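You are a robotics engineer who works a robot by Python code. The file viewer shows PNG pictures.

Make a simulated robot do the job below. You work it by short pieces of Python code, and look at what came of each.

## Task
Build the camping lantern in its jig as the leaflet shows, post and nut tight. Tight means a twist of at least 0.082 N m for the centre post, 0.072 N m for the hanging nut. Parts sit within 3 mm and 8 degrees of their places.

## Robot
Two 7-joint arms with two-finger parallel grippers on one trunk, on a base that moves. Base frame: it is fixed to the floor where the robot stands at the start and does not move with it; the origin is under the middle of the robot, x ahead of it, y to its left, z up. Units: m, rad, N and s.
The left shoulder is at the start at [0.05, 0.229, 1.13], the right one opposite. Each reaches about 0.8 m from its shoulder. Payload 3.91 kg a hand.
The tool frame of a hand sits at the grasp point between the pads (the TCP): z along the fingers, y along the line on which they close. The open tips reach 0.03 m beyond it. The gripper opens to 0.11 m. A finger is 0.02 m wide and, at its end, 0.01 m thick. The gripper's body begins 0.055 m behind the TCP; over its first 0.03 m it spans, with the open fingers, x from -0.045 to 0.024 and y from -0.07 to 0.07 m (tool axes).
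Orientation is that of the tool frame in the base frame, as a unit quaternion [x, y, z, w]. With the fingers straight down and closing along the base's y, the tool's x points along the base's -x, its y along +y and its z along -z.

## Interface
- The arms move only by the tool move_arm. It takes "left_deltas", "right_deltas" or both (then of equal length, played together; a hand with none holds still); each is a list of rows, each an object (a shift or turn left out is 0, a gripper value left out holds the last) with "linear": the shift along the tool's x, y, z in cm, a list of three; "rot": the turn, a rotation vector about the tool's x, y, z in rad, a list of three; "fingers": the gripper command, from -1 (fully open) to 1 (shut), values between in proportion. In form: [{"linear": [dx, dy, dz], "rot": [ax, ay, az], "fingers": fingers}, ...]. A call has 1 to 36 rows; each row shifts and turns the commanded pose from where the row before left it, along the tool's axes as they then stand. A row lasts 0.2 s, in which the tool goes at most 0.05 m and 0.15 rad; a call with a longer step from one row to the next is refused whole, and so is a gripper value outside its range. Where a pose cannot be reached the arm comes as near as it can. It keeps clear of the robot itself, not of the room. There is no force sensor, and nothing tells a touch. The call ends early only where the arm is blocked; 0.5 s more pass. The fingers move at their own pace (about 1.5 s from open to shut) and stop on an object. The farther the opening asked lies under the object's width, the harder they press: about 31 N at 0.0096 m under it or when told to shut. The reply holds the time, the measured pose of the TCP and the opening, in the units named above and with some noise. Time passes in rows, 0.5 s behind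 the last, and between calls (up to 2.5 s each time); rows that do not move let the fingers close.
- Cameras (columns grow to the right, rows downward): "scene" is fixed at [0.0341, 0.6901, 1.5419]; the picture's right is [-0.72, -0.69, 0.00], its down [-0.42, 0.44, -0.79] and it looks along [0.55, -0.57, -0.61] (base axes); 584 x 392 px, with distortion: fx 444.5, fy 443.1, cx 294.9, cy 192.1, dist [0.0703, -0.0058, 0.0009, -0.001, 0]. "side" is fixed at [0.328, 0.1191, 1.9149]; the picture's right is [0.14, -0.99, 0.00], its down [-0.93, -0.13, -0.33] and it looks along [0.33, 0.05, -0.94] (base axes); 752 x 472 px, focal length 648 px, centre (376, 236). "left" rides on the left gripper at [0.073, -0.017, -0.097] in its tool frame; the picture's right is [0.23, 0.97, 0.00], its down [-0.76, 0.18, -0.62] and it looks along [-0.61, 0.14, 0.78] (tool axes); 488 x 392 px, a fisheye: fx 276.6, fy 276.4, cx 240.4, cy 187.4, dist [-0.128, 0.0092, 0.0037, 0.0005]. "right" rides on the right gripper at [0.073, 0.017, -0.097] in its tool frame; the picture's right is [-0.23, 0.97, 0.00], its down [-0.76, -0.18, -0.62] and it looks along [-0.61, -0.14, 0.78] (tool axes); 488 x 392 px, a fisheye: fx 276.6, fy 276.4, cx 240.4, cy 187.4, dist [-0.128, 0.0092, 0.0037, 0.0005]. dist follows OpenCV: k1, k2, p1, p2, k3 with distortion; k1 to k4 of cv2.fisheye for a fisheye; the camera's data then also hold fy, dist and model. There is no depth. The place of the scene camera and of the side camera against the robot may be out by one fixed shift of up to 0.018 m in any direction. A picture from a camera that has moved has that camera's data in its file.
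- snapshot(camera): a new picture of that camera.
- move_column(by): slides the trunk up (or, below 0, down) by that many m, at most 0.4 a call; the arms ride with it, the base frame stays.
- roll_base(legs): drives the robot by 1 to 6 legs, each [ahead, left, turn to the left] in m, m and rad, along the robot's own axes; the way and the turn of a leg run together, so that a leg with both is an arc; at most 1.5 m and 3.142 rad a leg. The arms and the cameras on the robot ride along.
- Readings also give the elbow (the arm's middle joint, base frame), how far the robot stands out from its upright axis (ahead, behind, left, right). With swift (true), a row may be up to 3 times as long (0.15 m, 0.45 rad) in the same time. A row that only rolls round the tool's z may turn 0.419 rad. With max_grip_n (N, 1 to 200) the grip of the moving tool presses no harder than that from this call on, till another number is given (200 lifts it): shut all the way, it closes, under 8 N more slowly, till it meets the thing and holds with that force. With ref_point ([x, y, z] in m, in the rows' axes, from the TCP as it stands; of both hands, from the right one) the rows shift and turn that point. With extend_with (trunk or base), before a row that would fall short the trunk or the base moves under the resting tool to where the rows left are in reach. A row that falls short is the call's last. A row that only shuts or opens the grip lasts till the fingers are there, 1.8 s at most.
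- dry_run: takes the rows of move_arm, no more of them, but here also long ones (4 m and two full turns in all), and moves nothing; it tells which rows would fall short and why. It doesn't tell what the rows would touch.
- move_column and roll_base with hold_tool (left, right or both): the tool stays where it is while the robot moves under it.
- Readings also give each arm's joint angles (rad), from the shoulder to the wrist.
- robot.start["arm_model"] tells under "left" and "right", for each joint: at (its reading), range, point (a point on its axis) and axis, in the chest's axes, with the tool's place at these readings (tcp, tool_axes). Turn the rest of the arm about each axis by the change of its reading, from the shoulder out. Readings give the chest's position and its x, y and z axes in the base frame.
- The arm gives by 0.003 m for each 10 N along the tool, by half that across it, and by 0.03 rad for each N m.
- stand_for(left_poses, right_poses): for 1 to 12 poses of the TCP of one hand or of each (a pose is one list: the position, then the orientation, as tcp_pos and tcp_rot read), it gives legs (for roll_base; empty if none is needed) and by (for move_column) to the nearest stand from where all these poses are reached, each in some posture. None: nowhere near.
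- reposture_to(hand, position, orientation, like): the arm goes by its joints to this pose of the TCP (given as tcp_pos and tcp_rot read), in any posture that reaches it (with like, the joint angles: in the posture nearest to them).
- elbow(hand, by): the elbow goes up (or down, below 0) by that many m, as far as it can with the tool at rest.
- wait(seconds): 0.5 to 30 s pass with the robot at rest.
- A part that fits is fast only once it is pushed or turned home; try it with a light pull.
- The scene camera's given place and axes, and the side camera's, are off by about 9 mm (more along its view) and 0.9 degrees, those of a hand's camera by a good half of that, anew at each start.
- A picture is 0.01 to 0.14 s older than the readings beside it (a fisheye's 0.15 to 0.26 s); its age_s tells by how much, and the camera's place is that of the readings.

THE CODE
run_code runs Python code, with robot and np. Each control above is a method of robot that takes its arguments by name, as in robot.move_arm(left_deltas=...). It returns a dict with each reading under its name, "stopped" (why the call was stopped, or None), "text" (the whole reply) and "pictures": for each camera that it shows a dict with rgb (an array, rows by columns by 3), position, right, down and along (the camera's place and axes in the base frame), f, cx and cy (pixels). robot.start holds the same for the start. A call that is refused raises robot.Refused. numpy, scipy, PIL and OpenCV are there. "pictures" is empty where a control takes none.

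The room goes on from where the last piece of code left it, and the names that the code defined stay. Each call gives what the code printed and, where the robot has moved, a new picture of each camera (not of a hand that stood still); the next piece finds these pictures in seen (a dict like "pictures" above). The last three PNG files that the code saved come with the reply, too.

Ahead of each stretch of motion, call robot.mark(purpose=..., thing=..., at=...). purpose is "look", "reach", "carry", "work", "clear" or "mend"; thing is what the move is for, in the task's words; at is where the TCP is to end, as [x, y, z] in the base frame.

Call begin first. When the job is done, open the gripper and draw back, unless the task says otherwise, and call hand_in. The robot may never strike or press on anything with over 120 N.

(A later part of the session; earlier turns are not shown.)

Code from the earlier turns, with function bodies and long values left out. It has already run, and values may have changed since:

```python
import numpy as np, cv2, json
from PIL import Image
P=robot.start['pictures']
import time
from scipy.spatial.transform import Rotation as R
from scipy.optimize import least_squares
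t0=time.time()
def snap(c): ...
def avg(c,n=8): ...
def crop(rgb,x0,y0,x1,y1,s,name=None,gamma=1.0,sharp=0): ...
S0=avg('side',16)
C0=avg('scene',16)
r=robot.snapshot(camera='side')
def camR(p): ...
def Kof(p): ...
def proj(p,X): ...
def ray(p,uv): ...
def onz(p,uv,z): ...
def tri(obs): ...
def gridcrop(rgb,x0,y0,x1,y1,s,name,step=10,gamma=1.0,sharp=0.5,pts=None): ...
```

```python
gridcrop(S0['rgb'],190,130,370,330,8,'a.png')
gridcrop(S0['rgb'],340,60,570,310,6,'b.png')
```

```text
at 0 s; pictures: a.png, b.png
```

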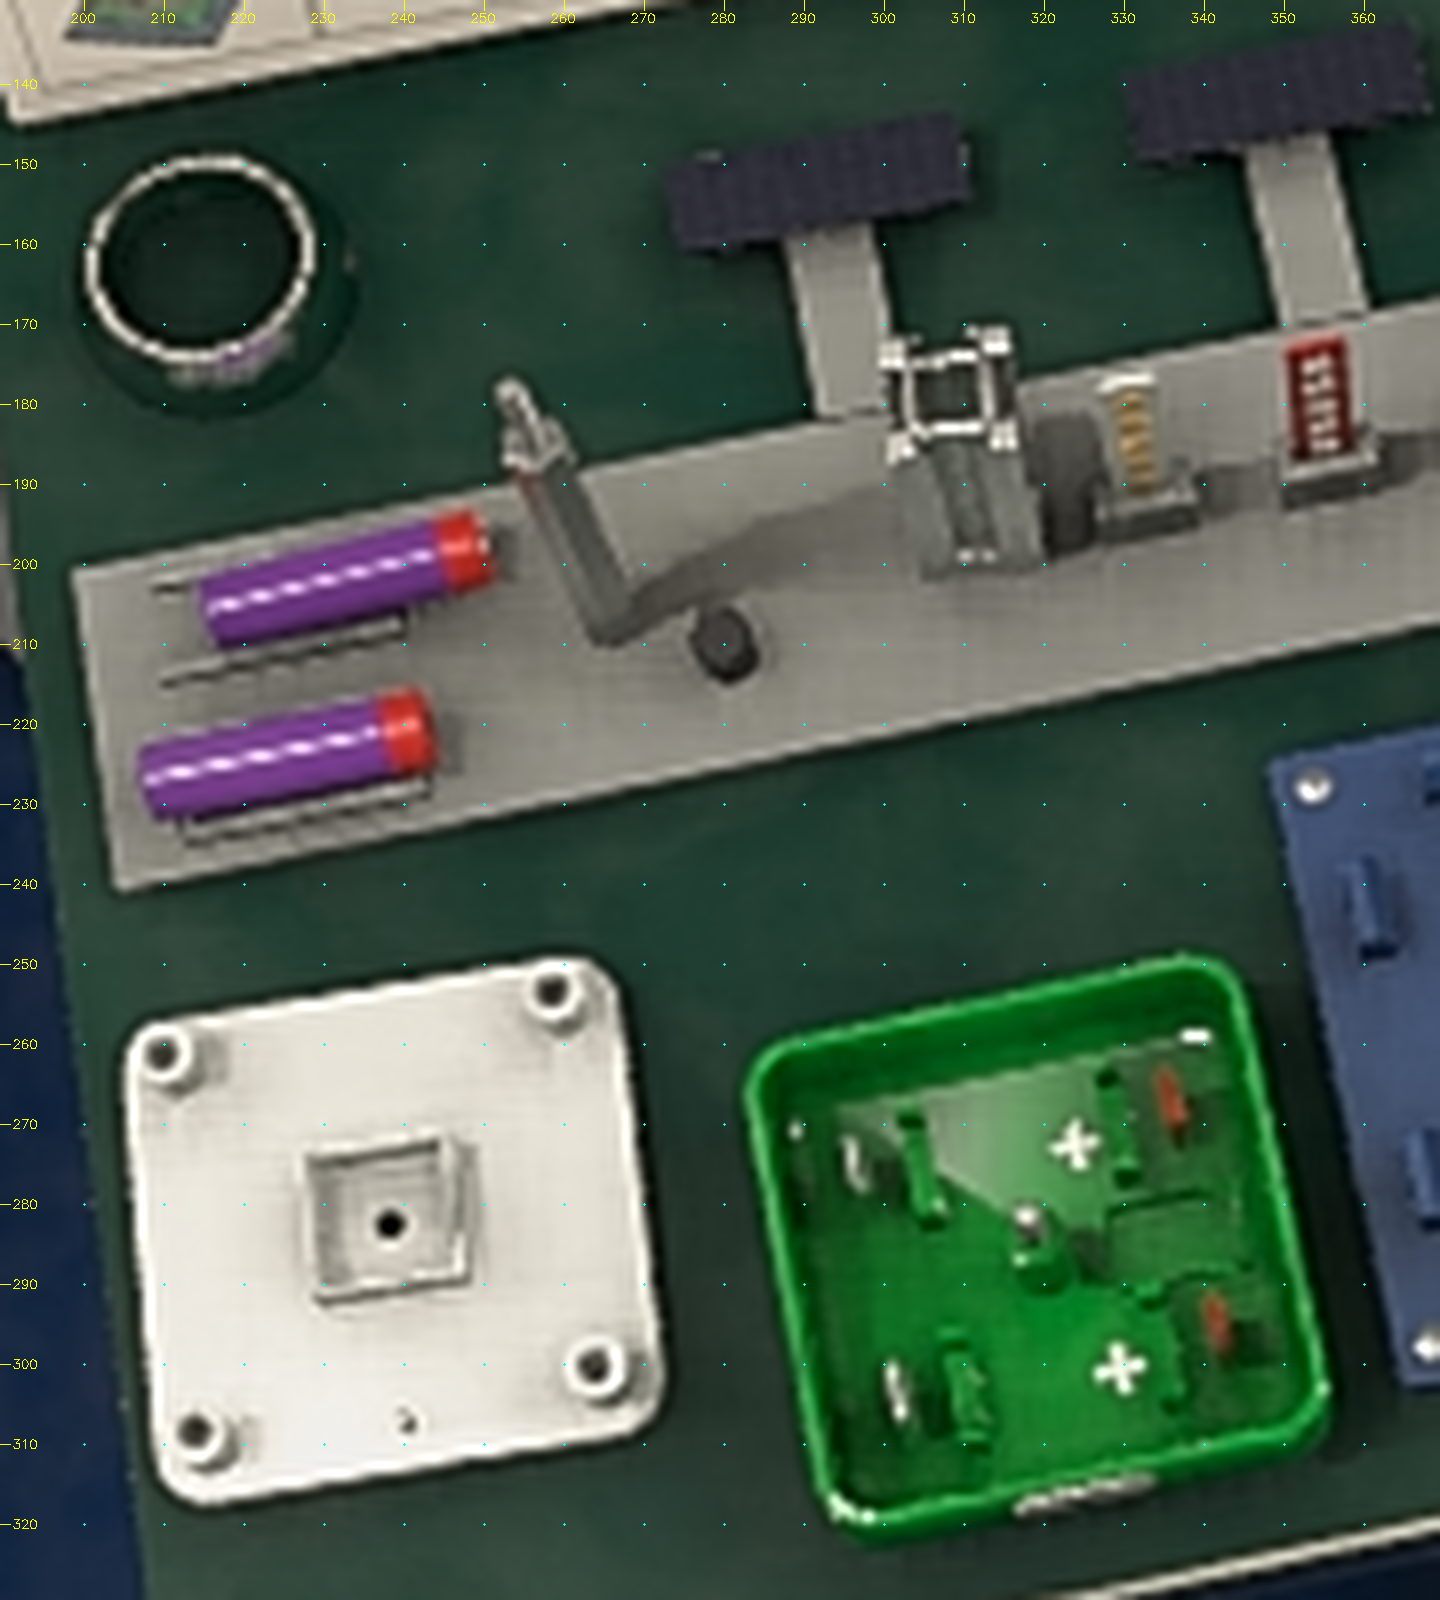

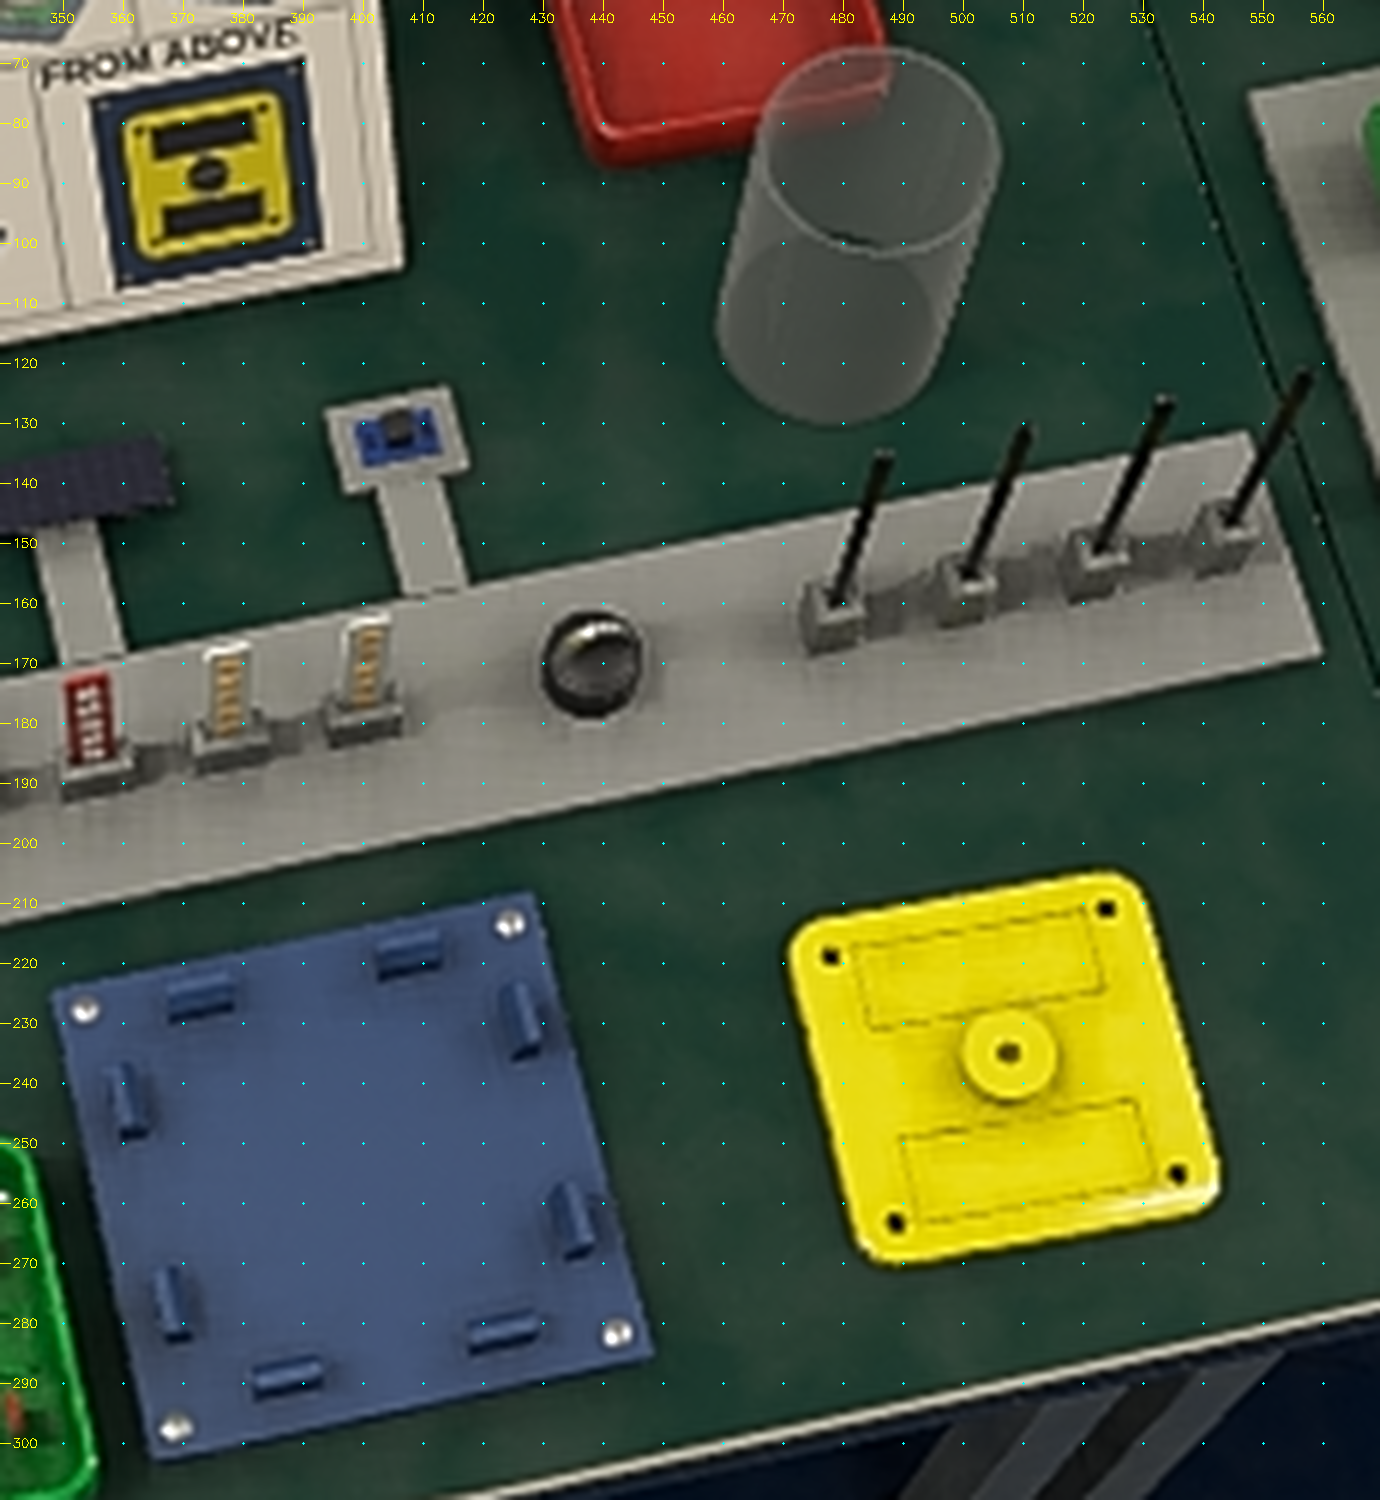

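```python
# name: (side uv, scene uv)
F={
'jigFL':((353.7,227.8),(227.9,228.1)),'jigFR':((424.5,213.4),(252.7,197.1)),'jigNR':((442.4,281.6),(298.7,208.9)),'jigNL':((368.8,297.4),(277.3,242.2)),
'deckFL':((209.7,261.4),(165.9,306.6)),'deckFR':((258.4,253.4),(192.3,276.3)),'deckNR':((263.9,300.2),(226.7,289.4)),'deckNL':((214.0,308.5),(202.3,321.7)),'deckC':((238.2,282.5),(197.9,302.3)),
'topFL':((478.0,218.8),(277.2,181.7)),'topFR':((523.8,210.9),(290.6,166.1)),'topNR':((535.8,255.0),(317.5,172.9)),'topNL':((488.8,263.2),(305.3,189.2)),'topC':((507.6,234.8),(297.7,174.0)),
'plusF':((323.9,272.4),(239.6,255.8)),'plusN':((329.5,300.4),(259.8,261.6)),
'matFL':((198.6,200.7),(113.6,296.7)),'matNL':((203.9,240.7),(145.6,308.2)),'matNR':((559.8,168.3),(282,146.8)),
'postT':((253.1,178),(153.7,218.8)),'rod1':((486.9,135.5),(245.3,134.5)),'rod2':((510.2,131),(252.2,127.8)),'rod3':((533.6,126.3),(258.7,121.5)),'rod4':((557,122),(264.8,115.3)),
'led1':((330.3,177),(192.6,202)),'led2':((353.9,172.3),(202,191.8)),'led3':((377.3,167.8),(211.3,182.6)),'led4':((400.4,163.2),(219.8,173.8)),
'stud':((317.8,281.5),(245.6,248.5)),'hsNL':((302,185.5),(180.5,217.6)),'hsFL':((300.9,173.6),(172.8,215)),
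'globeT':((486.5,84.5),(218,127.5)),'globeB':((477.5,114),(221.7,157.5)),'ringT':((214.6,162),(100.6,270)),
'knob':((279.6,208.8),(176.3,252.8)),'sw':((406,130),(198.2,180.3)),
'leafBL':((191.5,145),(68.7,281.3)),'leafBR':((407,104),(183.5,175.5)),
}
for k,(a,b) in F.items():
    X,e=tri([(S0,a),(C0,b)]); print(k,X,e)
```

```text
jigFL [0.7194 0.2158 0.8062] [array([0.4, 0.7]), array([-0.6, -0.2])]
jigFR [0.7654 0.0921 0.8083] [array([0.2, 0.4]), array([-0.3, -0.1])]
jigNR [0.6407 0.0456 0.8109] [array([0.3, 0.7]), array([-0.5, -0.1])]
jigNL [0.5938 0.1693 0.8095] [array([0.5, 1. ]), array([-0.8, -0.2])]
deckFL [0.6162 0.4564 0.8182] [array([0.6, 0.9]), array([-1. , -0.3])]
deckFR [0.6428 0.3742 0.8193] [array([0.5, 0.9]), array([-0.8, -0.2])]
deckNR [0.5605 0.3474 0.8209] [array([0.5, 0.9]), array([-0.8, -0.2])]
deckNL [0.5338 0.4294 0.8198] [array([0.6, 1.1]), array([-1.1, -0.3])]
deckC [0.5886 0.4017 0.8052] [array([0.6, 1. ]), array([-1. , -0.3])]
topFL [ 0.7708 -0.0057  0.805 ] [array([0., 0.]), array([-0., -0.])]
topFR [ 0.798  -0.0875  0.8055] [array([0. , 0.1]), array([-0.1, -0. ])]
topNR [ 0.7156 -0.1142  0.8074] [array([0., 0.]), array([-0., -0.])]
topNL [ 0.6881 -0.0323  0.8073] [array([0.1, 0.2]), array([-0.1, -0. ])]
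topC [ 0.7426 -0.0596  0.818 ] [array([0. , 0.1]), array([-0.1, -0. ])]
plusF [0.6295 0.2556 0.8026] [array([0.4, 0.8]), array([-0.7, -0.2])]
plusN [0.5803 0.2372 0.8049] [array([0.3, 0.7]), array([-0.5, -0.2])]
matFL [0.7335 0.5093 0.7981] [array([0.7, 1.1]), array([-1.2, -0.3])]
matNL [0.6574 0.4809 0.8003] [array([0.7, 1.1]), array([-1.2, -0.3])]
matNR [ 0.8951 -0.1489  0.8036] [array([-0.1, -0.1]), array([0.1, 0. ])]
postT [0.7386 0.3835 0.9302] [array([0.5, 0.8]), array([-0.7, -0.2])]
rod1 [0.881  0.006  0.9181] [array([-0.1, -0.1]), array([0.1, 0. ])]
rod2 [ 0.8957 -0.033   0.9178] [array([-0.1, -0.2]), array([0.1, 0. ])]
rod3 [ 0.9114 -0.0725  0.9166] [array([-0.1, -0.3]), array([0.2, 0.1])]
rod4 [ 0.9266 -0.112   0.9162] [array([-0.3, -0.6]), array([0.4, 0.1])]
led1 [0.7795 0.2639 0.8832] [array([0.4, 0.6]), array([-0.5, -0.2])]
led2 [0.7943 0.2249 0.8841] [array([0.2, 0.3]), array([-0.3, -0.1])]
led3 [0.8087 0.1857 0.884 ] [array([0.2, 0.4]), array([-0.3, -0.1])]
led4 [0.8233 0.147  0.8842] [array([0.2, 0.3]), array([-0.2, -0.1])]
stud [0.6005 0.258  0.8472] [array([0.3, 0.5]), array([-0.5, -0.1])]
hsNL [0.7604 0.3116 0.8753] [array([0.2, 0.3]), array([-0.3, -0.1])]
hsFL [0.7829 0.3176 0.8738] [array([0.3, 0.5]), array([-0.4, -0.1])]
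globeT [0.9946 0.0137 0.8991] [array([-0.1, -0.2]), array([0.1, 0. ])]
globeB [0.9935 0.0144 0.7954] [array([-0.1, -0.1]), array([0.1, 0. ])]
ringT [0.8111 0.4944 0.809 ] [array([0.5, 0.8]), array([-0.8, -0.2])]
knob [0.7338 0.3543 0.8125] [array([0.6, 1.1]), array([-1. , -0.3])]
sw [0.9299 0.1477 0.8104] [array([0.1, 0.2]), array([-0.1, -0.1])]
leafBL [0.847  0.5518 0.7928] [array([0.6, 0.8]), array([-1. , -0.3])]
leafBR [0.9938 0.1535 0.7984] [array([0. , 0.1]), array([-0., -0.])]
at 0 s; pictures: none, as the robot has not moved
```

```python
for i in range(4):
    p=snap('left'); print(p['position'],p['right'],p['along'],p['age_s'])
for i in range(3):
    p=snap('right'); print(p['position'],p['right'],p['along'],p['age_s'])
L0=avg('left',6); R0=avg('right',6)
crop(L0['rgb'],0,0,488,392,3,'a.png',gamma=0.7)
crop(R0['rgb'],0,0,488,392,3,'b.png',gamma=0.7)
crop(C0['rgb'],0,0,584,392,3,'c.png',gamma=0.6)
print([m for m in dir(robot) if not m.startswith('_')])
```

```text
[0.247  0.2505 1.1435] [-0.2254  0.9743 -0.0038] [ 0.6079  0.1375 -0.7821] 0.17
[0.247  0.2505 1.1435] [-0.2254  0.9743 -0.0038] [ 0.6079  0.1375 -0.7821] 0.17
[0.247  0.2505 1.1435] [-0.2254  0.9743 -0.0038] [ 0.6079  0.1375 -0.7821] 0.17
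[0.247  0.2505 1.1435] [-0.2254  0.9743 -0.0038] [ 0.6079  0.1375 -0.7821] 0.17
[ 0.2188 -0.3184  1.2061] [0.2282 0.9737 0.0005] [ 0.6079 -0.1421 -0.7811] 0.223
[ 0.2188 -0.3184  1.2061] [0.2282 0.9737 0.0005] [ 0.6079 -0.1421 -0.7811] 0.223
[ 0.2188 -0.3184  1.2061] [0.2282 0.9737 0.0005] [ 0.6079 -0.1421 -0.7811] 0.223
['Refused', 'start']
at 0 s; pictures: a.png, b.png, c.png
```

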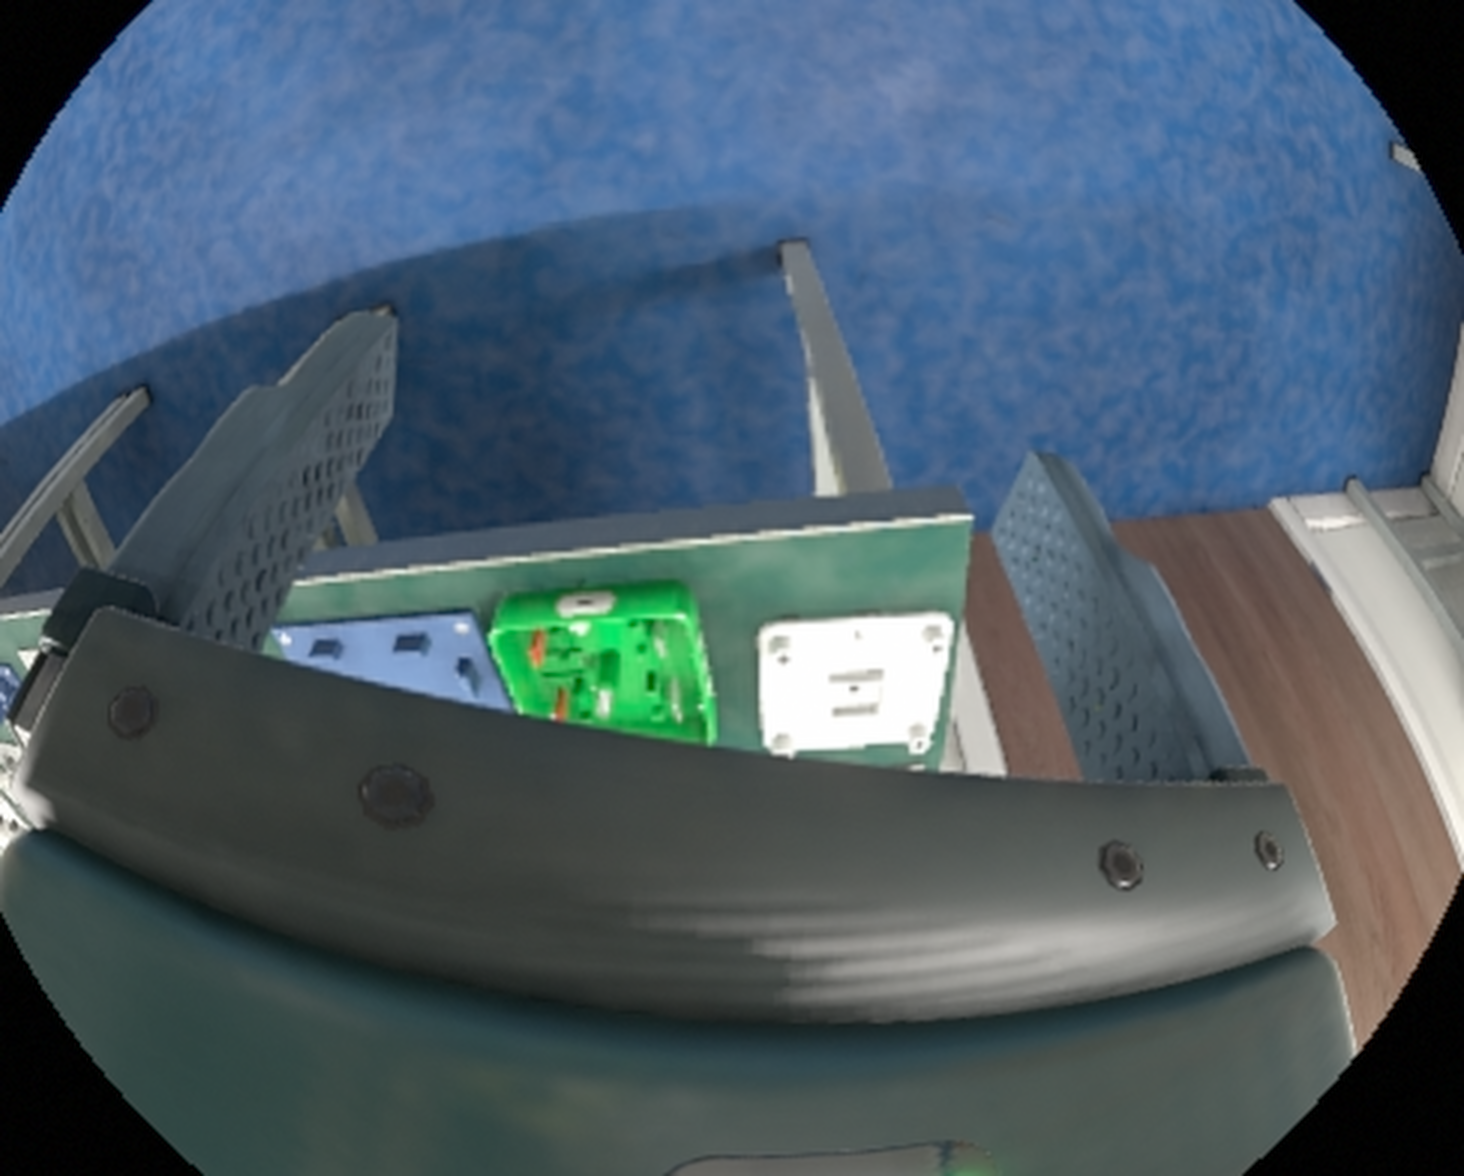

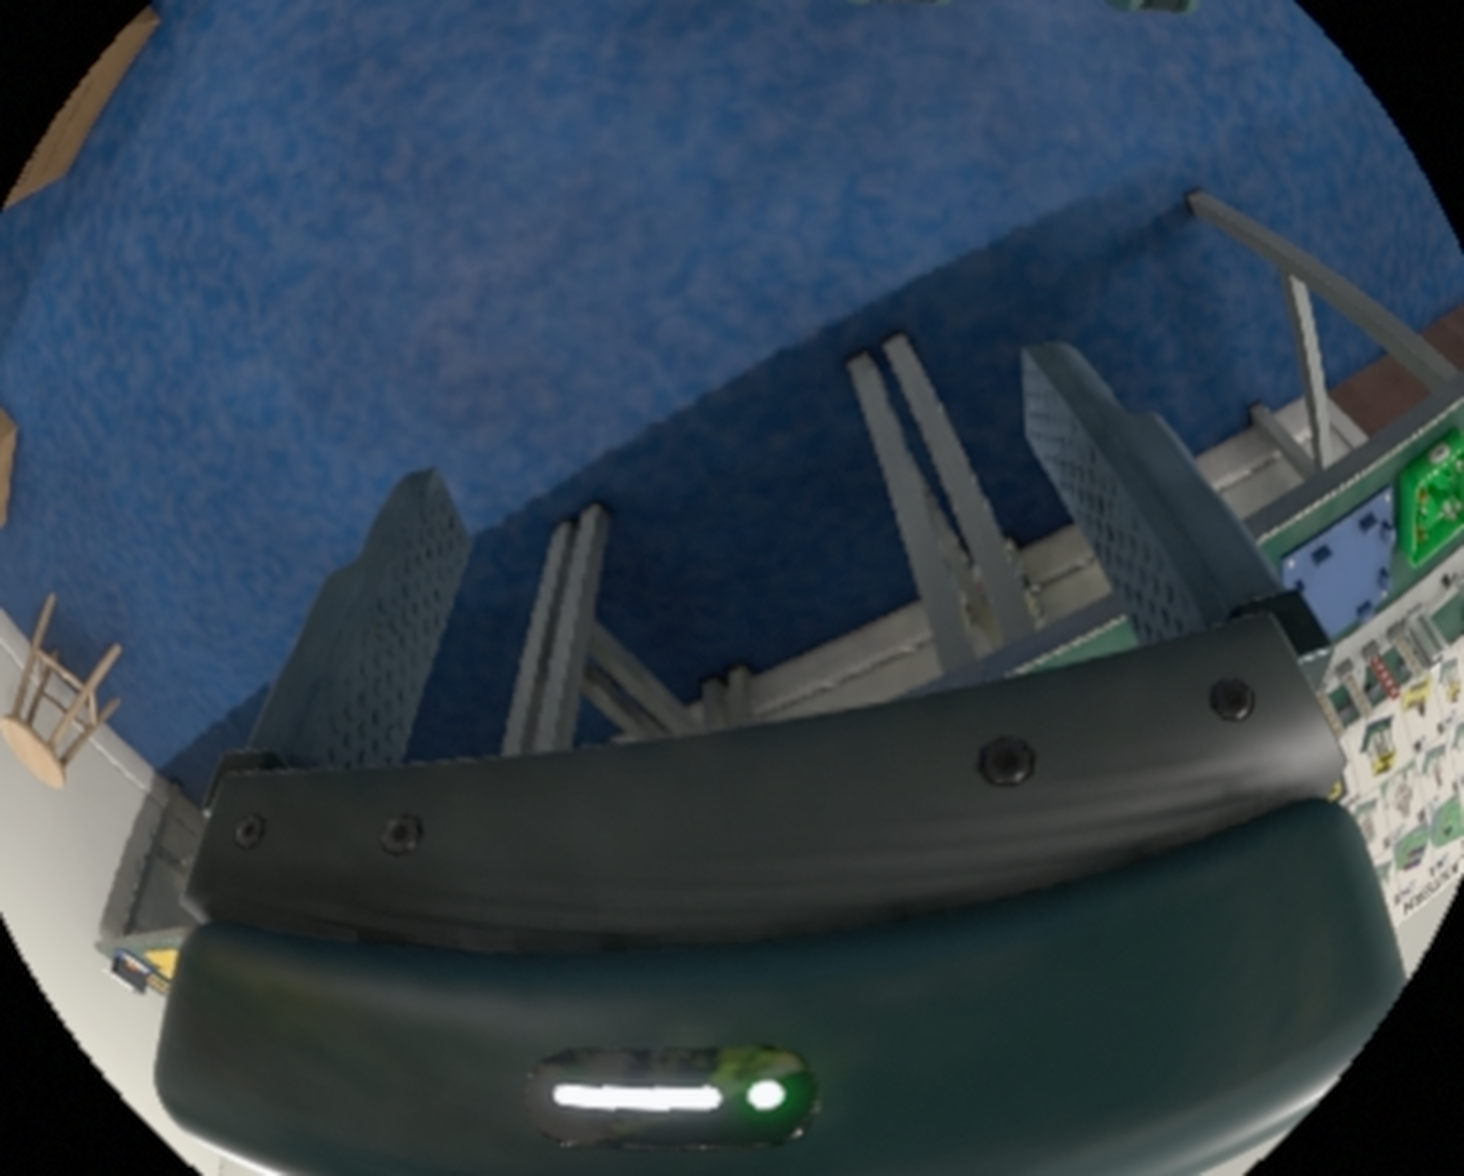

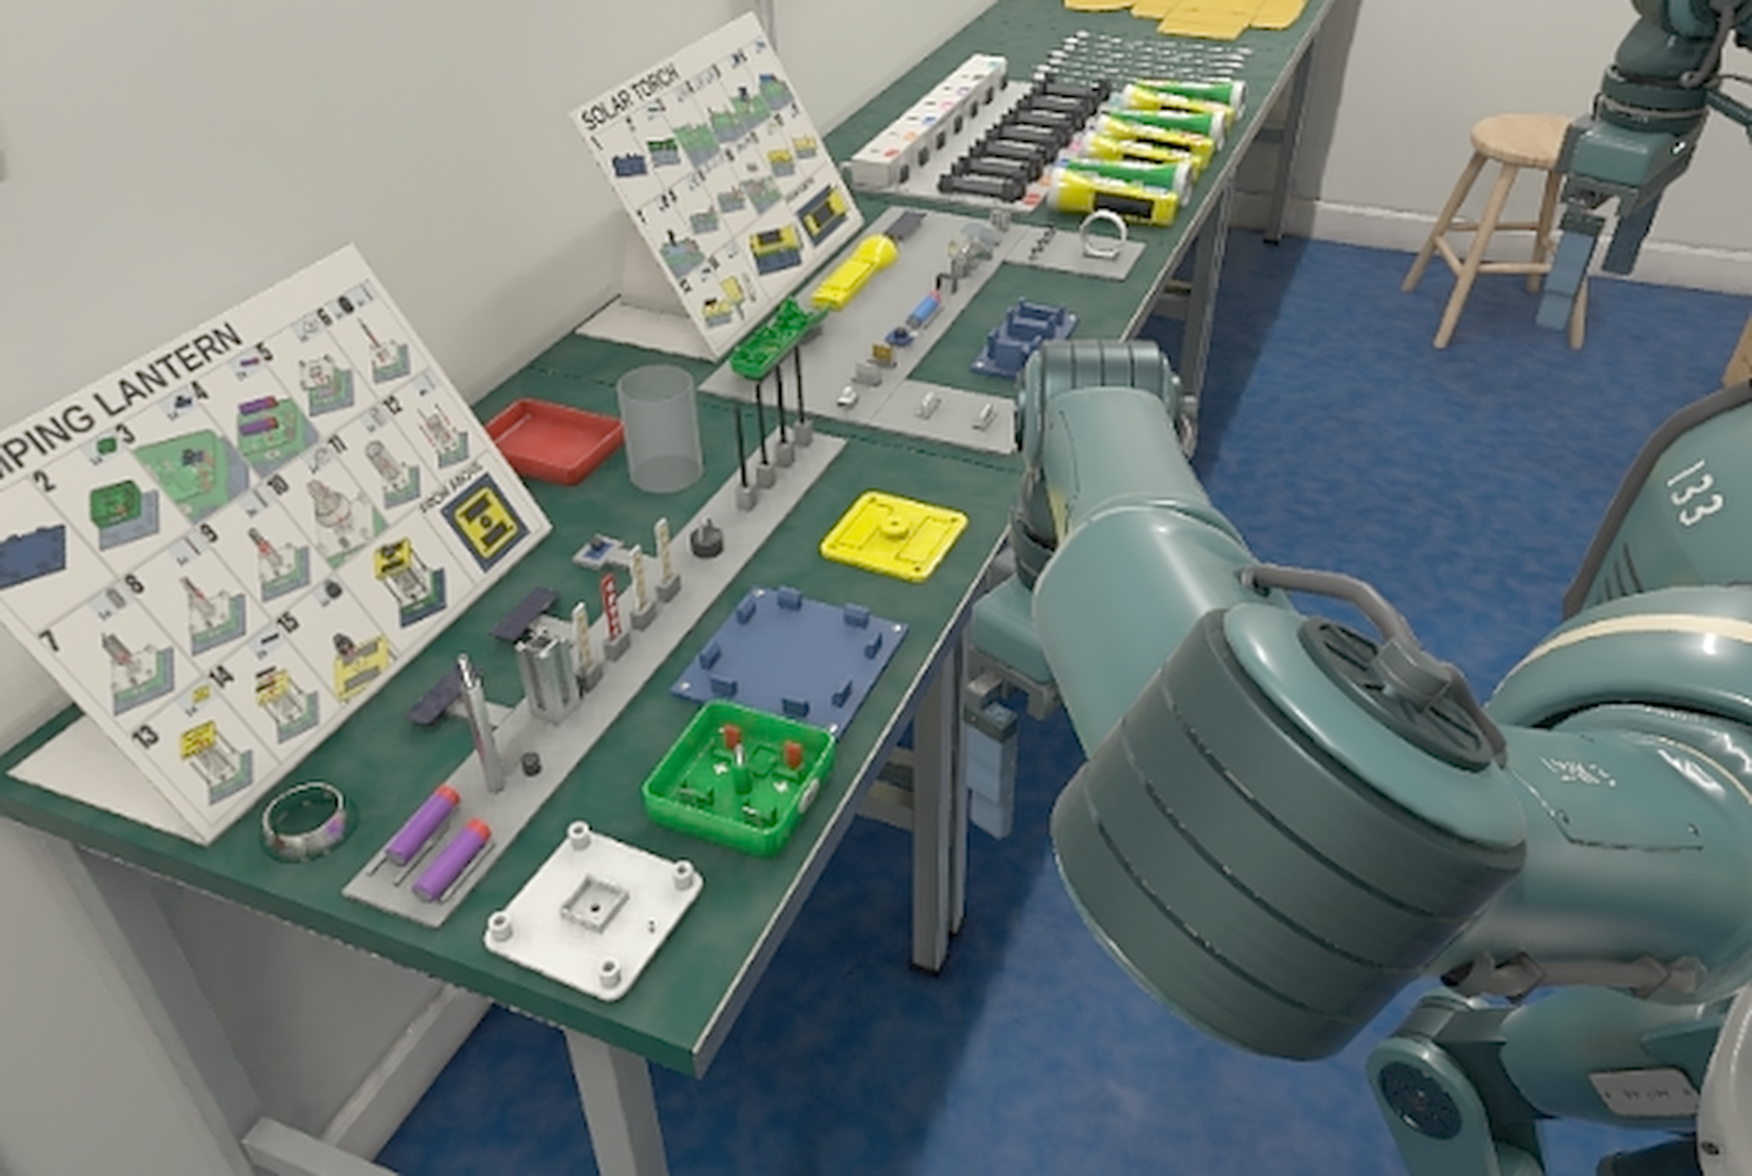

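```python
TH=np.radians(20.6); O=np.array([0.680,0.131,0.0])
def toB(X):
    X=np.atleast_2d(X)-O; c,s=np.cos(TH),np.sin(TH)
    return np.c_[X[:,0]*c+X[:,1]*s,-X[:,0]*s+X[:,1]*c,X[:,2]].squeeze()
def fromB(X):
    X=np.atleast_2d(np.asarray(X,float)); c,s=np.cos(TH),np.sin(TH)
    return (np.c_[X[:,0]*c-X[:,1]*s,X[:,0]*s+X[:,1]*c,X[:,2]]+O).squeeze()
print('legL',toB(onz(L0,(264,81),0)),toB(onz(R0,(397,66),0)),toB(onz(S0,(285,366),0)))
print('legR',toB(onz(R0,(299,113),0)),toB(onz(C0,(309,323),0)),toB(onz(S0,(494,322),0)))
print('wheels',onz(R0,[(300,1),(385,2)],0.05),onz(R0,[(300,1),(385,2)],0.2))
print('edge',toB(onz(S0,[(211,355),(600,272)],0.8)),toB(onz(C0,[(231,351),(337,172)],0.8)))
print('robot',toB([0,0,0]))
for k,(a,b) in F.items():
    X,e=tri([(S0,a),(C0,b)]); print(k,toB(X))
X,e=tri([(S0,(400,1)),(C0,(117.5,81))])
# leaflet's top right corner, knee
print(toB(onz(C0,(117.5,81),1.0)),toB(onz(C0,(117.5,81),1.05)))
for z in (0.5,0.6,0.7,0.8,0.9): print('knee',z,onz(C0,[(457,355),(480,335),(560,365)],z))
print(robot.stand_for(left_poses=[list(fromB([0.25,0.294,0.84]))+list((R.from_euler('z',TH)*R.from_quat([0,1,0,0])).as_quat()),list(fromB([0,0,0.84]))+list((R.from_euler('z',TH)*R.from_quat([0,1,0,0])).as_quat())],
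 right_poses=[list(fromB([0.25,-0.22,0.9]))+list((R.from_euler('z',TH)*R.from_quat([0,1,0,0])).as_quat()),list(fromB([0.24,-0.07,0.84]))+list((R.from_euler('z',TH)*R.from_quat([0,1,0,0])).as_quat()),list(fromB([0,0,0.84]))+list((R.from_euler('z',TH)*R.from_quat([0,1,0,0])).as_quat())]))
```

```text
legL [-0.026  0.317  0.   ] [-0.0048  0.3191  0.    ] [-0.0171  0.3155  0.    ]
legR [-0.0127 -0.3045  0.    ] [-0.0156 -0.3111  0.    ] [-0.0228 -0.3168  0.    ]
wheels [[ 0.2047 -0.0589  0.05  ]
 [ 0.1913  0.3834  0.05  ]] [[ 0.2065 -0.0926  0.2   ]
 [ 0.1949  0.2924  0.2   ]]
edge [[-0.1038  0.3513  0.8   ]
 [-0.1062 -0.347   0.8   ]] [[-0.1085  0.3533  0.8   ]
 [-0.1002 -0.2787  0.8   ]]
robot [-0.6826  0.1166  0.    ]
jigFL [0.0667 0.0655 0.8062]
jigFR [ 0.0663 -0.0665  0.8083]
jigNR [-0.0669 -0.0661  0.8109]
jigNL [-0.0672  0.0662  0.8095]
deckFL [0.0548 0.3271 0.8182]
deckFR [0.0507 0.2407 0.8193]
deckNR [-0.0357  0.2446  0.8209]
deckNL [-0.0319  0.3307  0.8198]
deckC [0.0097 0.2856 0.8052]
topFL [ 0.0369 -0.1599  0.805 ]
topFR [ 0.0336 -0.2461  0.8055]
topNR [-0.053  -0.242   0.8074]
topNL [-0.0499 -0.1557  0.8073]
topC [-0.0085 -0.2004  0.818 ]
plusF [-0.0035  0.1344  0.8026]
plusN [-0.056   0.1345  0.8049]
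matFL [0.1832 0.3353 0.7981]
matNL [0.102  0.3354 0.8003]
matNR [ 0.1029 -0.3377  0.8036]
postT [0.1436 0.2157 0.9302]
rod1 [ 0.1442 -0.1877  0.9181]
rod2 [ 0.1442 -0.2294  0.9178]
rod3 [ 0.145  -0.2719  0.9166]
rod4 [ 0.1453 -0.3142  0.9162]
led1 [0.1399 0.0894 0.8832]
led2 [0.14   0.0477 0.8841]
led3 [0.1397 0.006  0.884 ]
led4 [ 0.1398 -0.0354  0.8842]
stud [-0.0297  0.1468  0.8472]
hsNL [0.1388 0.1407 0.8753]
hsFL [0.162  0.1385 0.8738]
globeT [ 0.2532 -0.2205  0.8991]
globeB [ 0.2524 -0.2194  0.7954]
ringT [0.2506 0.294  0.809 ]
knob [0.129  0.1901 0.8125]
sw [ 0.2397 -0.0723  0.8104]
leafBL [0.3044 0.3351 0.7928]
leafBR [ 0.3017 -0.0893  0.7984]
[ 0.559  -0.1896  1.    ] [ 0.4698 -0.1029  1.05  ]
knee 0.5 [[ 0.1966 -0.0827  0.5   ]
 [ 0.1816 -0.1807  0.5   ]
 [ 0.0039 -0.2377  0.5   ]]
knee 0.6 [[ 0.181  -0.0085  0.6   ]
 [ 0.1674 -0.0972  0.6   ]
 [ 0.0068 -0.1487  0.6   ]]
knee 0.7 [[ 0.1654  0.0656  0.7   ]
 [ 0.1533 -0.0136  0.7   ]
 [ 0.0097 -0.0596  0.7   ]]
knee 0.8 [[0.1498 0.1398 0.8   ]
 [0.1391 0.07   0.8   ]
 [0.0126 0.0294 0.8   ]]
knee 0.9 [[0.1342 0.214  0.9   ]
 [0.125  0.1536 0.9   ]
 [0.0155 0.1185 0.9   ]]
{'stopped': None, 'text': 'legs: [[0.375, 0.15, 0.0], [0.0, 0.0, 0.262]]\nby: 0.0', 'legs': [[0.375, 0.15, 0.0], [0.0, 0.0, 0.262]], 'by': 0.0, 'pictures': {}}
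at 0 s; pictures: scene, side
```

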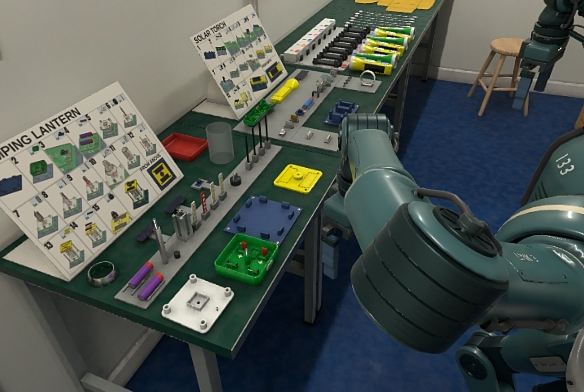

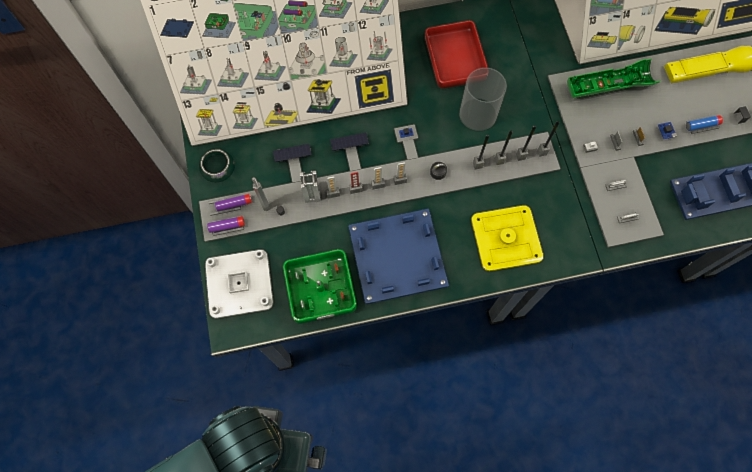

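```python
AM=robot.start['arm_model']
def fk(h,q,full=False):
    m=AM[h]; Rm=np.eye(3); t=np.zeros(3); pts=[]
    for i in range(7):
        a=np.array(m['axis'][i]); a=a/np.linalg.norm(a); p=np.array(m['point'][i])
        pts.append(Rm@p+t)
        Ri=R.from_rotvec(a*(q[i]-m['at'][i])).as_matrix()
        t=Rm@(p-Ri@p)+t; Rm=Rm@Ri
    P=Rm@np.array(m['tcp'])+t; Q=Rm@np.array(m['tool_axes']).T
    return (P,Q,np.array(pts)) if full else (P,Q)
RD=np.diag([-1.,1,-1])
def Rz(a): return R.from_euler('z',a).as_matrix()
def ik(h,P,Q,q0,w=0.02):
    rg=np.array(AM[h]['range'])
    def f(q):
        p,r=fk(h,q); return np.r_[(p-P)*10,R.from_matrix(r@Q.T).as_rotvec(),w*(q-q0)*np.array([1,1,1,.3,.3,.3,.05])]
    s=least_squares(f,np.clip(q0,rg[:,0]+1e-3,rg[:,1]-1e-3),bounds=(rg[:,0],rg[:,1]))
    return s.x,np.linalg.norm(s.fun[:3])/10,np.linalg.norm(s.fun[3:6])
for su in (-0.33,-0.36):
  print('stand',su)
  for h,name,u,v,z,yaw in [('left','jig',0,0,.84,0),('left','jig',0,0,.84,90),('left','jighigh',0,0,1.1,0),('left','jighigh',0,0,1.1,90),('left','ring',.25,.294,.83,0),('left','panel',.24,.13,.84,0),('left','panel',.24,.03,.84,0),('left','sw',.24,-.07,.84,0),('left','bat',.16,.29,.83,90),
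     ('right','jig',0,0,.84,0),('right','jig',0,0,.84,-90),('right','jighigh',0,0,1.1,0),('right','sw',.24,-.07,.84,0),('right','panel',.24,.03,.84,0),('right','globe',.253,-.22,.88,0),('right','rod',.144,-.31,.92,0),('right','led',.14,.09,.9,0)]:
    q,e,er=ik(h,np.array([u-su,v,z-1.1305]),Rz(np.radians(yaw))@RD,np.array(AM[h]['at']))
    print(h,name,yaw,np.round(q,2),round(e,4),round(er,3),np.round(fk(h,q,True)[2][3]+[su,0,1.13],2))
```

```text
stand -0.33
left jig 0 [-1.15  2.57  0.78  2.27 -1.74  0.42 -1.48] 0.067 0.513 [-0.03  0.39  1.23]
left jig 90 [-1.15  2.57  0.78  2.27 -1.74  0.42  0.09] 0.067 0.513 [-0.03  0.39  1.23]
left jighigh 0 [-1.07  2.57  1.57  2.09 -1.09  1.25 -1.62] 0.019 0.345 [-0.04  0.38  1.26]
left jighigh 90 [-1.07  2.57  1.57  2.09 -1.09  1.25 -0.05] 0.019 0.346 [-0.04  0.38  1.26]
left ring 0 [-1.15  2.57  0.45  1.44 -0.97  0.58 -2.72] 0.0235 0.258 [-0.03  0.39  1.22]
left panel 0 [-1.15  2.57  0.67  1.7  -1.31  0.43 -2.23] 0.0576 0.475 [-0.03  0.39  1.22]
left panel 0 [-1.15  2.57  0.74  1.81 -1.47  0.31 -2.01] 0.1065 0.639 [-0.03  0.39  1.23]
left sw 0 [-1.15  2.57  0.82  1.89 -1.59  0.23 -1.82] 0.1691 0.768 [-0.03  0.39  1.23]
left bat 90 [-1.14  2.55  0.47  1.58 -1.06  0.78 -1.  ] 0.0 0.0 [-0.03  0.39  1.22]
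right jig 0 [-1.15  2.57  0.78  2.27 -1.74  0.42 -1.48] 0.067 0.512 [-0.03 -0.39  1.23]
right jig -90 [-1.15  2.57  0.78  2.28  1.35 -0.42 -3.  ] 0.0669 0.515 [-0.03 -0.39  1.23]
right jighigh 0 [-1.07  2.57  1.57  2.09 -1.09  1.25 -1.62] 0.0189 0.345 [-0.04 -0.38  1.26]
right sw 0 [-1.15  2.57  0.71  1.77 -1.41  0.35 -2.09] 0.085 0.578 [-0.03 -0.39  1.22]
right panel 0 [-1.15  2.57  0.79  1.86 -1.54  0.26 -1.89] 0.1427 0.72 [-0.03 -0.39  1.23]
right globe 0 [-1.15  2.57  0.69  1.48 -1.12  0.74 -2.52] 0.0206 0.273 [-0.03 -0.39  1.22]
right rod 0 [-0.87  2.44  0.45  1.7  -1.03  0.96 -2.61] 0.0 0.0 [-0.08 -0.42  1.27]
right led 0 [-1.15  2.57  0.95  2.03 -1.56  0.33 -1.71] 0.1186 0.756 [-0.03 -0.38  1.23]
stand -0.36
left jig 0 [-1.15  2.57  0.78  2.21 -1.7   0.41 -1.56] 0.0691 0.521 [-0.06  0.39  1.23]
left jig 90 [-1.15  2.57  0.78  2.21 -1.7   0.41  0.01] 0.0692 0.521 [-0.06  0.39  1.23]
left jighigh 0 [-1.11  2.57  1.57  2.02 -1.14  1.26 -1.68] 0.0199 0.363 [-0.07  0.38  1.25]
left jighigh 90 [-1.11  2.57  1.57  2.02 -1.14  1.26 -0.11] 0.0199 0.364 [-0.07  0.38  1.25]
left ring 0 [-1.15  2.57  0.45  1.41 -0.97  0.5  -2.73] 0.036 0.349 [-0.06  0.39  1.22]
left panel 0 [-1.15  2.57  0.66  1.66 -1.3   0.38 -2.27] 0.0711 0.531 [-0.06  0.39  1.22]
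left panel 0 [-1.15  2.57  0.74  1.77 -1.45  0.28 -2.04] 0.12 0.672 [-0.06  0.39  1.23]
left sw 0 [-1.15  2.57  0.82  1.85 -1.57  0.22 -1.86] 0.1816 0.788 [-0.06  0.39  1.23]
left bat 90 [-1.15  2.57  0.47  1.51 -1.02  0.74 -1.06] 0.0052 0.069 [-0.06  0.39  1.22]
right jig 0 [-1.15  2.57  0.78  2.21 -1.7   0.41 -1.56] 0.0692 0.521 [-0.06 -0.39  1.23]
right jig -90 [-1.15  2.57  0.78  2.23  1.33 -0.41 -3.  ] 0.0688 0.528 [-0.06 -0.39  1.23]
right jighigh 0 [-1.11  2.57  1.57  2.02 -1.14  1.26 -1.68] 0.0199 0.363 [-0.07 -0.38  1.25]
right sw 0 [-1.15  2.57  0.71  1.73 -1.4   0.32 -2.13] 0.0986 0.619 [-0.06 -0.39  1.22]
right panel 0 [-1.15  2.57  0.79  1.82 -1.53  0.24 -1.93] 0.1557 0.745 [-0.06 -0.39  1.23]
right globe 0 [-1.15  2.57  0.67  1.45 -1.11  0.64 -2.55] 0.0311 0.369 [-0.06 -0.39  1.22]
right rod 0 [-0.94  2.51  0.47  1.56 -0.95  0.98 -2.7 ] 0.0 0.0 [-0.09 -0.41  1.27]
right led 0 [-1.15  2.57  0.94  1.98 -1.54  0.32 -1.76] 0.1272 0.775 [-0.06 -0.38  1.23]
at 0 s; pictures: none, as the robot has not moved
```

```python
def ikbest(h,P,Q,seeds=None,n=12,rng=np.random.default_rng(0)):
    rg=np.array(AM[h]['range']); mid=rg.mean(1); half=(rg[:,1]-rg[:,0])/2; out=[]
    for s in (seeds if seeds is not None else [mid+half*rng.uniform(-.8,.8,7) for i in range(n)]):
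        def f(q):
            p,r=fk(h,q); return np.r_[(p-P)*30,3*R.from_matrix(r@Q.T).as_rotvec(),0.03*((q-mid)/half)**3]
        r=least_squares(f,np.clip(s,rg[:,0]+1e-3,rg[:,1]-1e-3),bounds=(rg[:,0],rg[:,1]),max_nfev=60)
        out.append((r.cost,r.x,np.linalg.norm(r.fun[:3])/30))
    out.sort(key=lambda x:x[0]); return out
su=-0.34
for zc in (1.13,1.22):
  print('zc',zc)
  for h,name,u,v,z,yaw in [('left','jig',0,0,.84,0),('left','jig',0,0,.84,90),('left','jighigh',0,0,1.08,0),('left','ring',.25,.294,.83,0),('left','panel',.24,.13,.84,0),('left','panel',.24,.03,.84,0),('left','bat',.16,.29,.83,90),
     ('right','sw',.24,-.07,.84,0),('right','globe',.253,-.22,.88,0),('right','rod',.144,-.31,.92,0),('right','led',.14,.09,.9,0)]:
    o=ikbest(h,np.array([u-su,v,z-zc]),Rz(np.radians(yaw))@RD,seeds=[np.array([1.0,0.9,-1.2,1.6,1.0,1.3,0]),np.array([1.0,0.9,-1.2,1.6,-2.0,-1.3,0])])
    for c,q,e in o: print(h,name,yaw,np.round(q,2),round(e,4),np.round(fk(h,q,True)[2][3]+[su,0,zc],2))
```

```text
zc 1.13
left jig 0 [ 1.45  0.28 -1.78  1.92  1.37 -1.39  1.67] 0.0 [0.01 0.29 1.09]
left jig 0 [ 1.61  0.23 -1.94  1.92 -1.66  1.22 -1.44] 0.0 [0.02 0.28 1.14]
left jig 90 [ 1.51  0.26 -1.84  1.92 -1.73  1.33  0.11] 0.0 [0.01 0.29 1.11]
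left jig 90 [ 1.49  0.27 -1.82  1.92 -1.74  1.34  0.11] 0.0 [0.01 0.29 1.1 ]
left jighigh 0 [ 2.07  0.29 -1.62  1.87  2.05 -1.53  1.55] 0.0 [-0.02  0.3   1.27]
left jighigh 0 [ 2.97 -0.23 -2.57  1.92 -2.86 -0.91  0.44] 0.0152 [-0.22  0.15  1.42]
left ring 0 [ 1.33  0.61 -1.5   1.    1.44 -1.41  0.39] 0.0 [-0.03  0.39  1.07]
left ring 0 [ 1.48  0.6  -1.8   1.   -1.48  1.29 -2.74] 0.0 [-0.02  0.39  1.1 ]
left panel 0 [ 1.39  0.33 -1.58  1.05  1.45 -1.43  0.72] 0.0 [0.   0.31 1.08]
left panel 0 [ 1.84  0.45 -2.57  1.54 -2.86 -0.01 -0.66] 0.0089 [-0.01  0.35  1.19]
left panel 0 [ 1.38  0.05 -1.55  0.83  1.42 -1.44  0.78] 0.0 [0.01 0.23 1.07]
left panel 0 [ 1.53  0.03 -1.92  0.83 -1.36  1.28 -2.37] 0.0 [0.02 0.22 1.11]
left bat 90 [ 1.38  0.88 -1.64  1.53 -1.69  1.35 -0.9 ] 0.0 [-0.08  0.46  1.09]
left bat 90 [ 1.38  0.88 -1.64  1.53 -1.69  1.35 -0.9 ] 0.0 [-0.08  0.46  1.09]
right sw 0 [ 1.36  0.17 -1.52  0.94  1.39 -1.46  0.77] 0.0 [ 0.01 -0.26  1.07]
right sw 0 [ 1.83  0.3  -2.57  1.45 -2.86 -0.11 -0.5 ] 0.0071 [ 0.   -0.31  1.19]
right globe 0 [ 1.43  0.5  -1.5   1.06  1.46 -1.51  0.56] 0.0 [-0.01 -0.36  1.09]
right globe 0 [ 1.64  0.48 -1.94  1.06 -1.35  1.31 -2.6 ] 0.0001 [-0.01 -0.35  1.14]
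right rod 0 [ 1.58  1.   -1.64  1.66  1.57 -1.51  0.66] 0.0 [-0.1  -0.48  1.13]
right rod 0 [ 1.88  0.95 -2.06  1.66 -1.41  1.32 -2.49] 0.0 [-0.1  -0.47  1.18]
right led 0 [ 1.53 -0.08 -1.65  1.13  1.57 -1.48  1.21] 0.0 [ 0.02 -0.18  1.12]
right led 0 [ 1.58 -0.09 -1.72  1.13 -1.5   1.44 -1.93] 0.0 [ 0.02 -0.18  1.13]
zc 1.22
left jig 0 [ 1.14  0.28 -1.73  1.78  1.1  -1.4   1.58] 0.0 [-0.02  0.29  1.09]
left jig 0 [ 1.34  0.22 -1.96  1.78 -1.9   1.2  -1.48] 0.0 [0.01 0.28 1.14]
left jig 90 [ 1.24  0.25 -1.85  1.78 -1.97  1.3   0.05] 0.0 [-0.    0.29  1.12]
left jig 90 [ 1.24  0.25 -1.85  1.78 -1.97  1.3   0.05] 0.0 [-0.    0.29  1.12]
left jighigh 0 [ 1.88  0.29 -1.71  1.96  1.83 -1.42  1.63] 0.0 [-0.    0.3   1.31]
left jighigh 0 [ 2.88 -0.4  -2.57  2.02 -2.86 -0.63  0.45] 0.0066 [-0.2   0.1   1.49]
left ring 0 [ 1.15  0.49 -1.39  0.78  1.32 -1.29  0.29] 0.0 [-0.03  0.36  1.11]
left ring 0 [ 1.58  0.64 -2.57  1.26 -2.86 -0.08 -0.99] 0.0088 [-0.03  0.41  1.21]
left panel 0 [ 1.18  0.24 -1.45  0.86  1.27 -1.34  0.63] 0.0 [-0.01  0.28  1.11]
left panel 0 [ 1.62  0.36 -2.57  1.34 -2.86 -0.02 -0.69] 0.0071 [0.   0.33 1.22]
left panel 0 [ 1.19 -0.07 -1.43  0.56  1.22 -1.33  0.64] 0.0 [-0.    0.19  1.11]
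left panel 0 [ 1.25 -0.06 -1.65  0.56 -1.7   1.27 -2.48] 0.0 [0.   0.19 1.12]
left bat 90 [ 1.16  0.8  -1.59  1.38 -1.8   1.22 -0.95] 0.0 [-0.08  0.44  1.13]
left bat 90 [ 1.16  0.8  -1.59  1.38 -1.8   1.22 -0.95] 0.0 [-0.08  0.44  1.13]
right sw 0 [ 1.18  0.08 -1.45  0.72  1.24 -1.34  0.66] 0.0 [-0.   -0.23  1.1 ]
right sw 0 [ 1.61  0.23 -2.57  1.27 -2.86 -0.07 -0.56] 0.0065 [ 0.02 -0.29  1.22]
right globe 0 [ 1.26  0.44 -1.47  0.93  1.36 -1.37  0.5 ] 0.0 [-0.01 -0.34  1.13]
right globe 0 [ 1.5   0.4  -2.02  0.93 -1.32  1.15 -2.65] 0.0 [ 0.   -0.33  1.19]
right rod 0 [ 1.29  0.96 -1.53  1.59  1.41 -1.39  0.64] 0.0 [-0.1  -0.47  1.17]
right rod 0 [ 1.59  0.93 -1.95  1.59 -1.57  1.21 -2.48] 0.0001 [-0.09 -0.47  1.22]
right led 0 [ 1.3  -0.11 -1.61  1.03  1.35 -1.42  1.16] 0.0 [ 0.   -0.17  1.14]
right led 0 [ 1.36 -0.12 -1.72  1.03 -1.69  1.36 -1.97] 0.0 [ 0.01 -0.17  1.15]
at 0 s; pictures: none, as the robot has not moved
```

```python
tgt=fromB([-0.35,0,0])[:2]; th=TH
V=np.array([[np.sin(th)/th,-(1-np.cos(th))/th],[(1-np.cos(th))/th,np.sin(th)/th]])
al=np.linalg.solve(V,tgt); print(tgt,al)
robot.mark(purpose='reach',thing='lantern base tray',at=list(fromB([-0.03,0.268,1.045])))
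r=robot.roll_base(legs=[[float(al[0]),float(al[1]),float(th)]])
print(r['text']); print(r['pictures'].keys())
```

```text
[0.3524 0.0079] [ 0.35   -0.0556]
time: 2.4
left_tcp_pos: [0.5629, 0.3713, 1.0478]
left_tcp_rot: [-0.176, 0.984, -0.001, 0.0]
left_width: 0.11
left_joint angles: [-0.29, 2.155, 0.513, 2.278, -1.035, 1.333, -2.267]
left_elbow: [0.2988, 0.5012, 1.2993]
right_tcp_pos: [0.7471, -0.2027, 1.1096]
right_tcp_rot: [-0.176, 0.984, 0.0, 0.0]
right_width: 0.11
right_joint angles: [0.045, 1.902, 0.433, 2.194, -1.016, 1.737, -2.403]
right_elbow: [0.599, -0.455, 1.2424]
trunk travel left (down, up): [-0.35, 0.153]
robot x, y, heading: [0.3603, 0.0058, 0.36]
stands out: [0.367, 0.295, 0.555, 0.591]
chest position: [0.3564, 0.0093, 1.1306]
chest axes: [[0.9372, 0.3489, 0.0007], [-0.3489, 0.9372, -0.0001], [-0.0007, -0.0002, 1.0]]
dict_keys([])
at 2 s; pictures: scene, right, left, side
```

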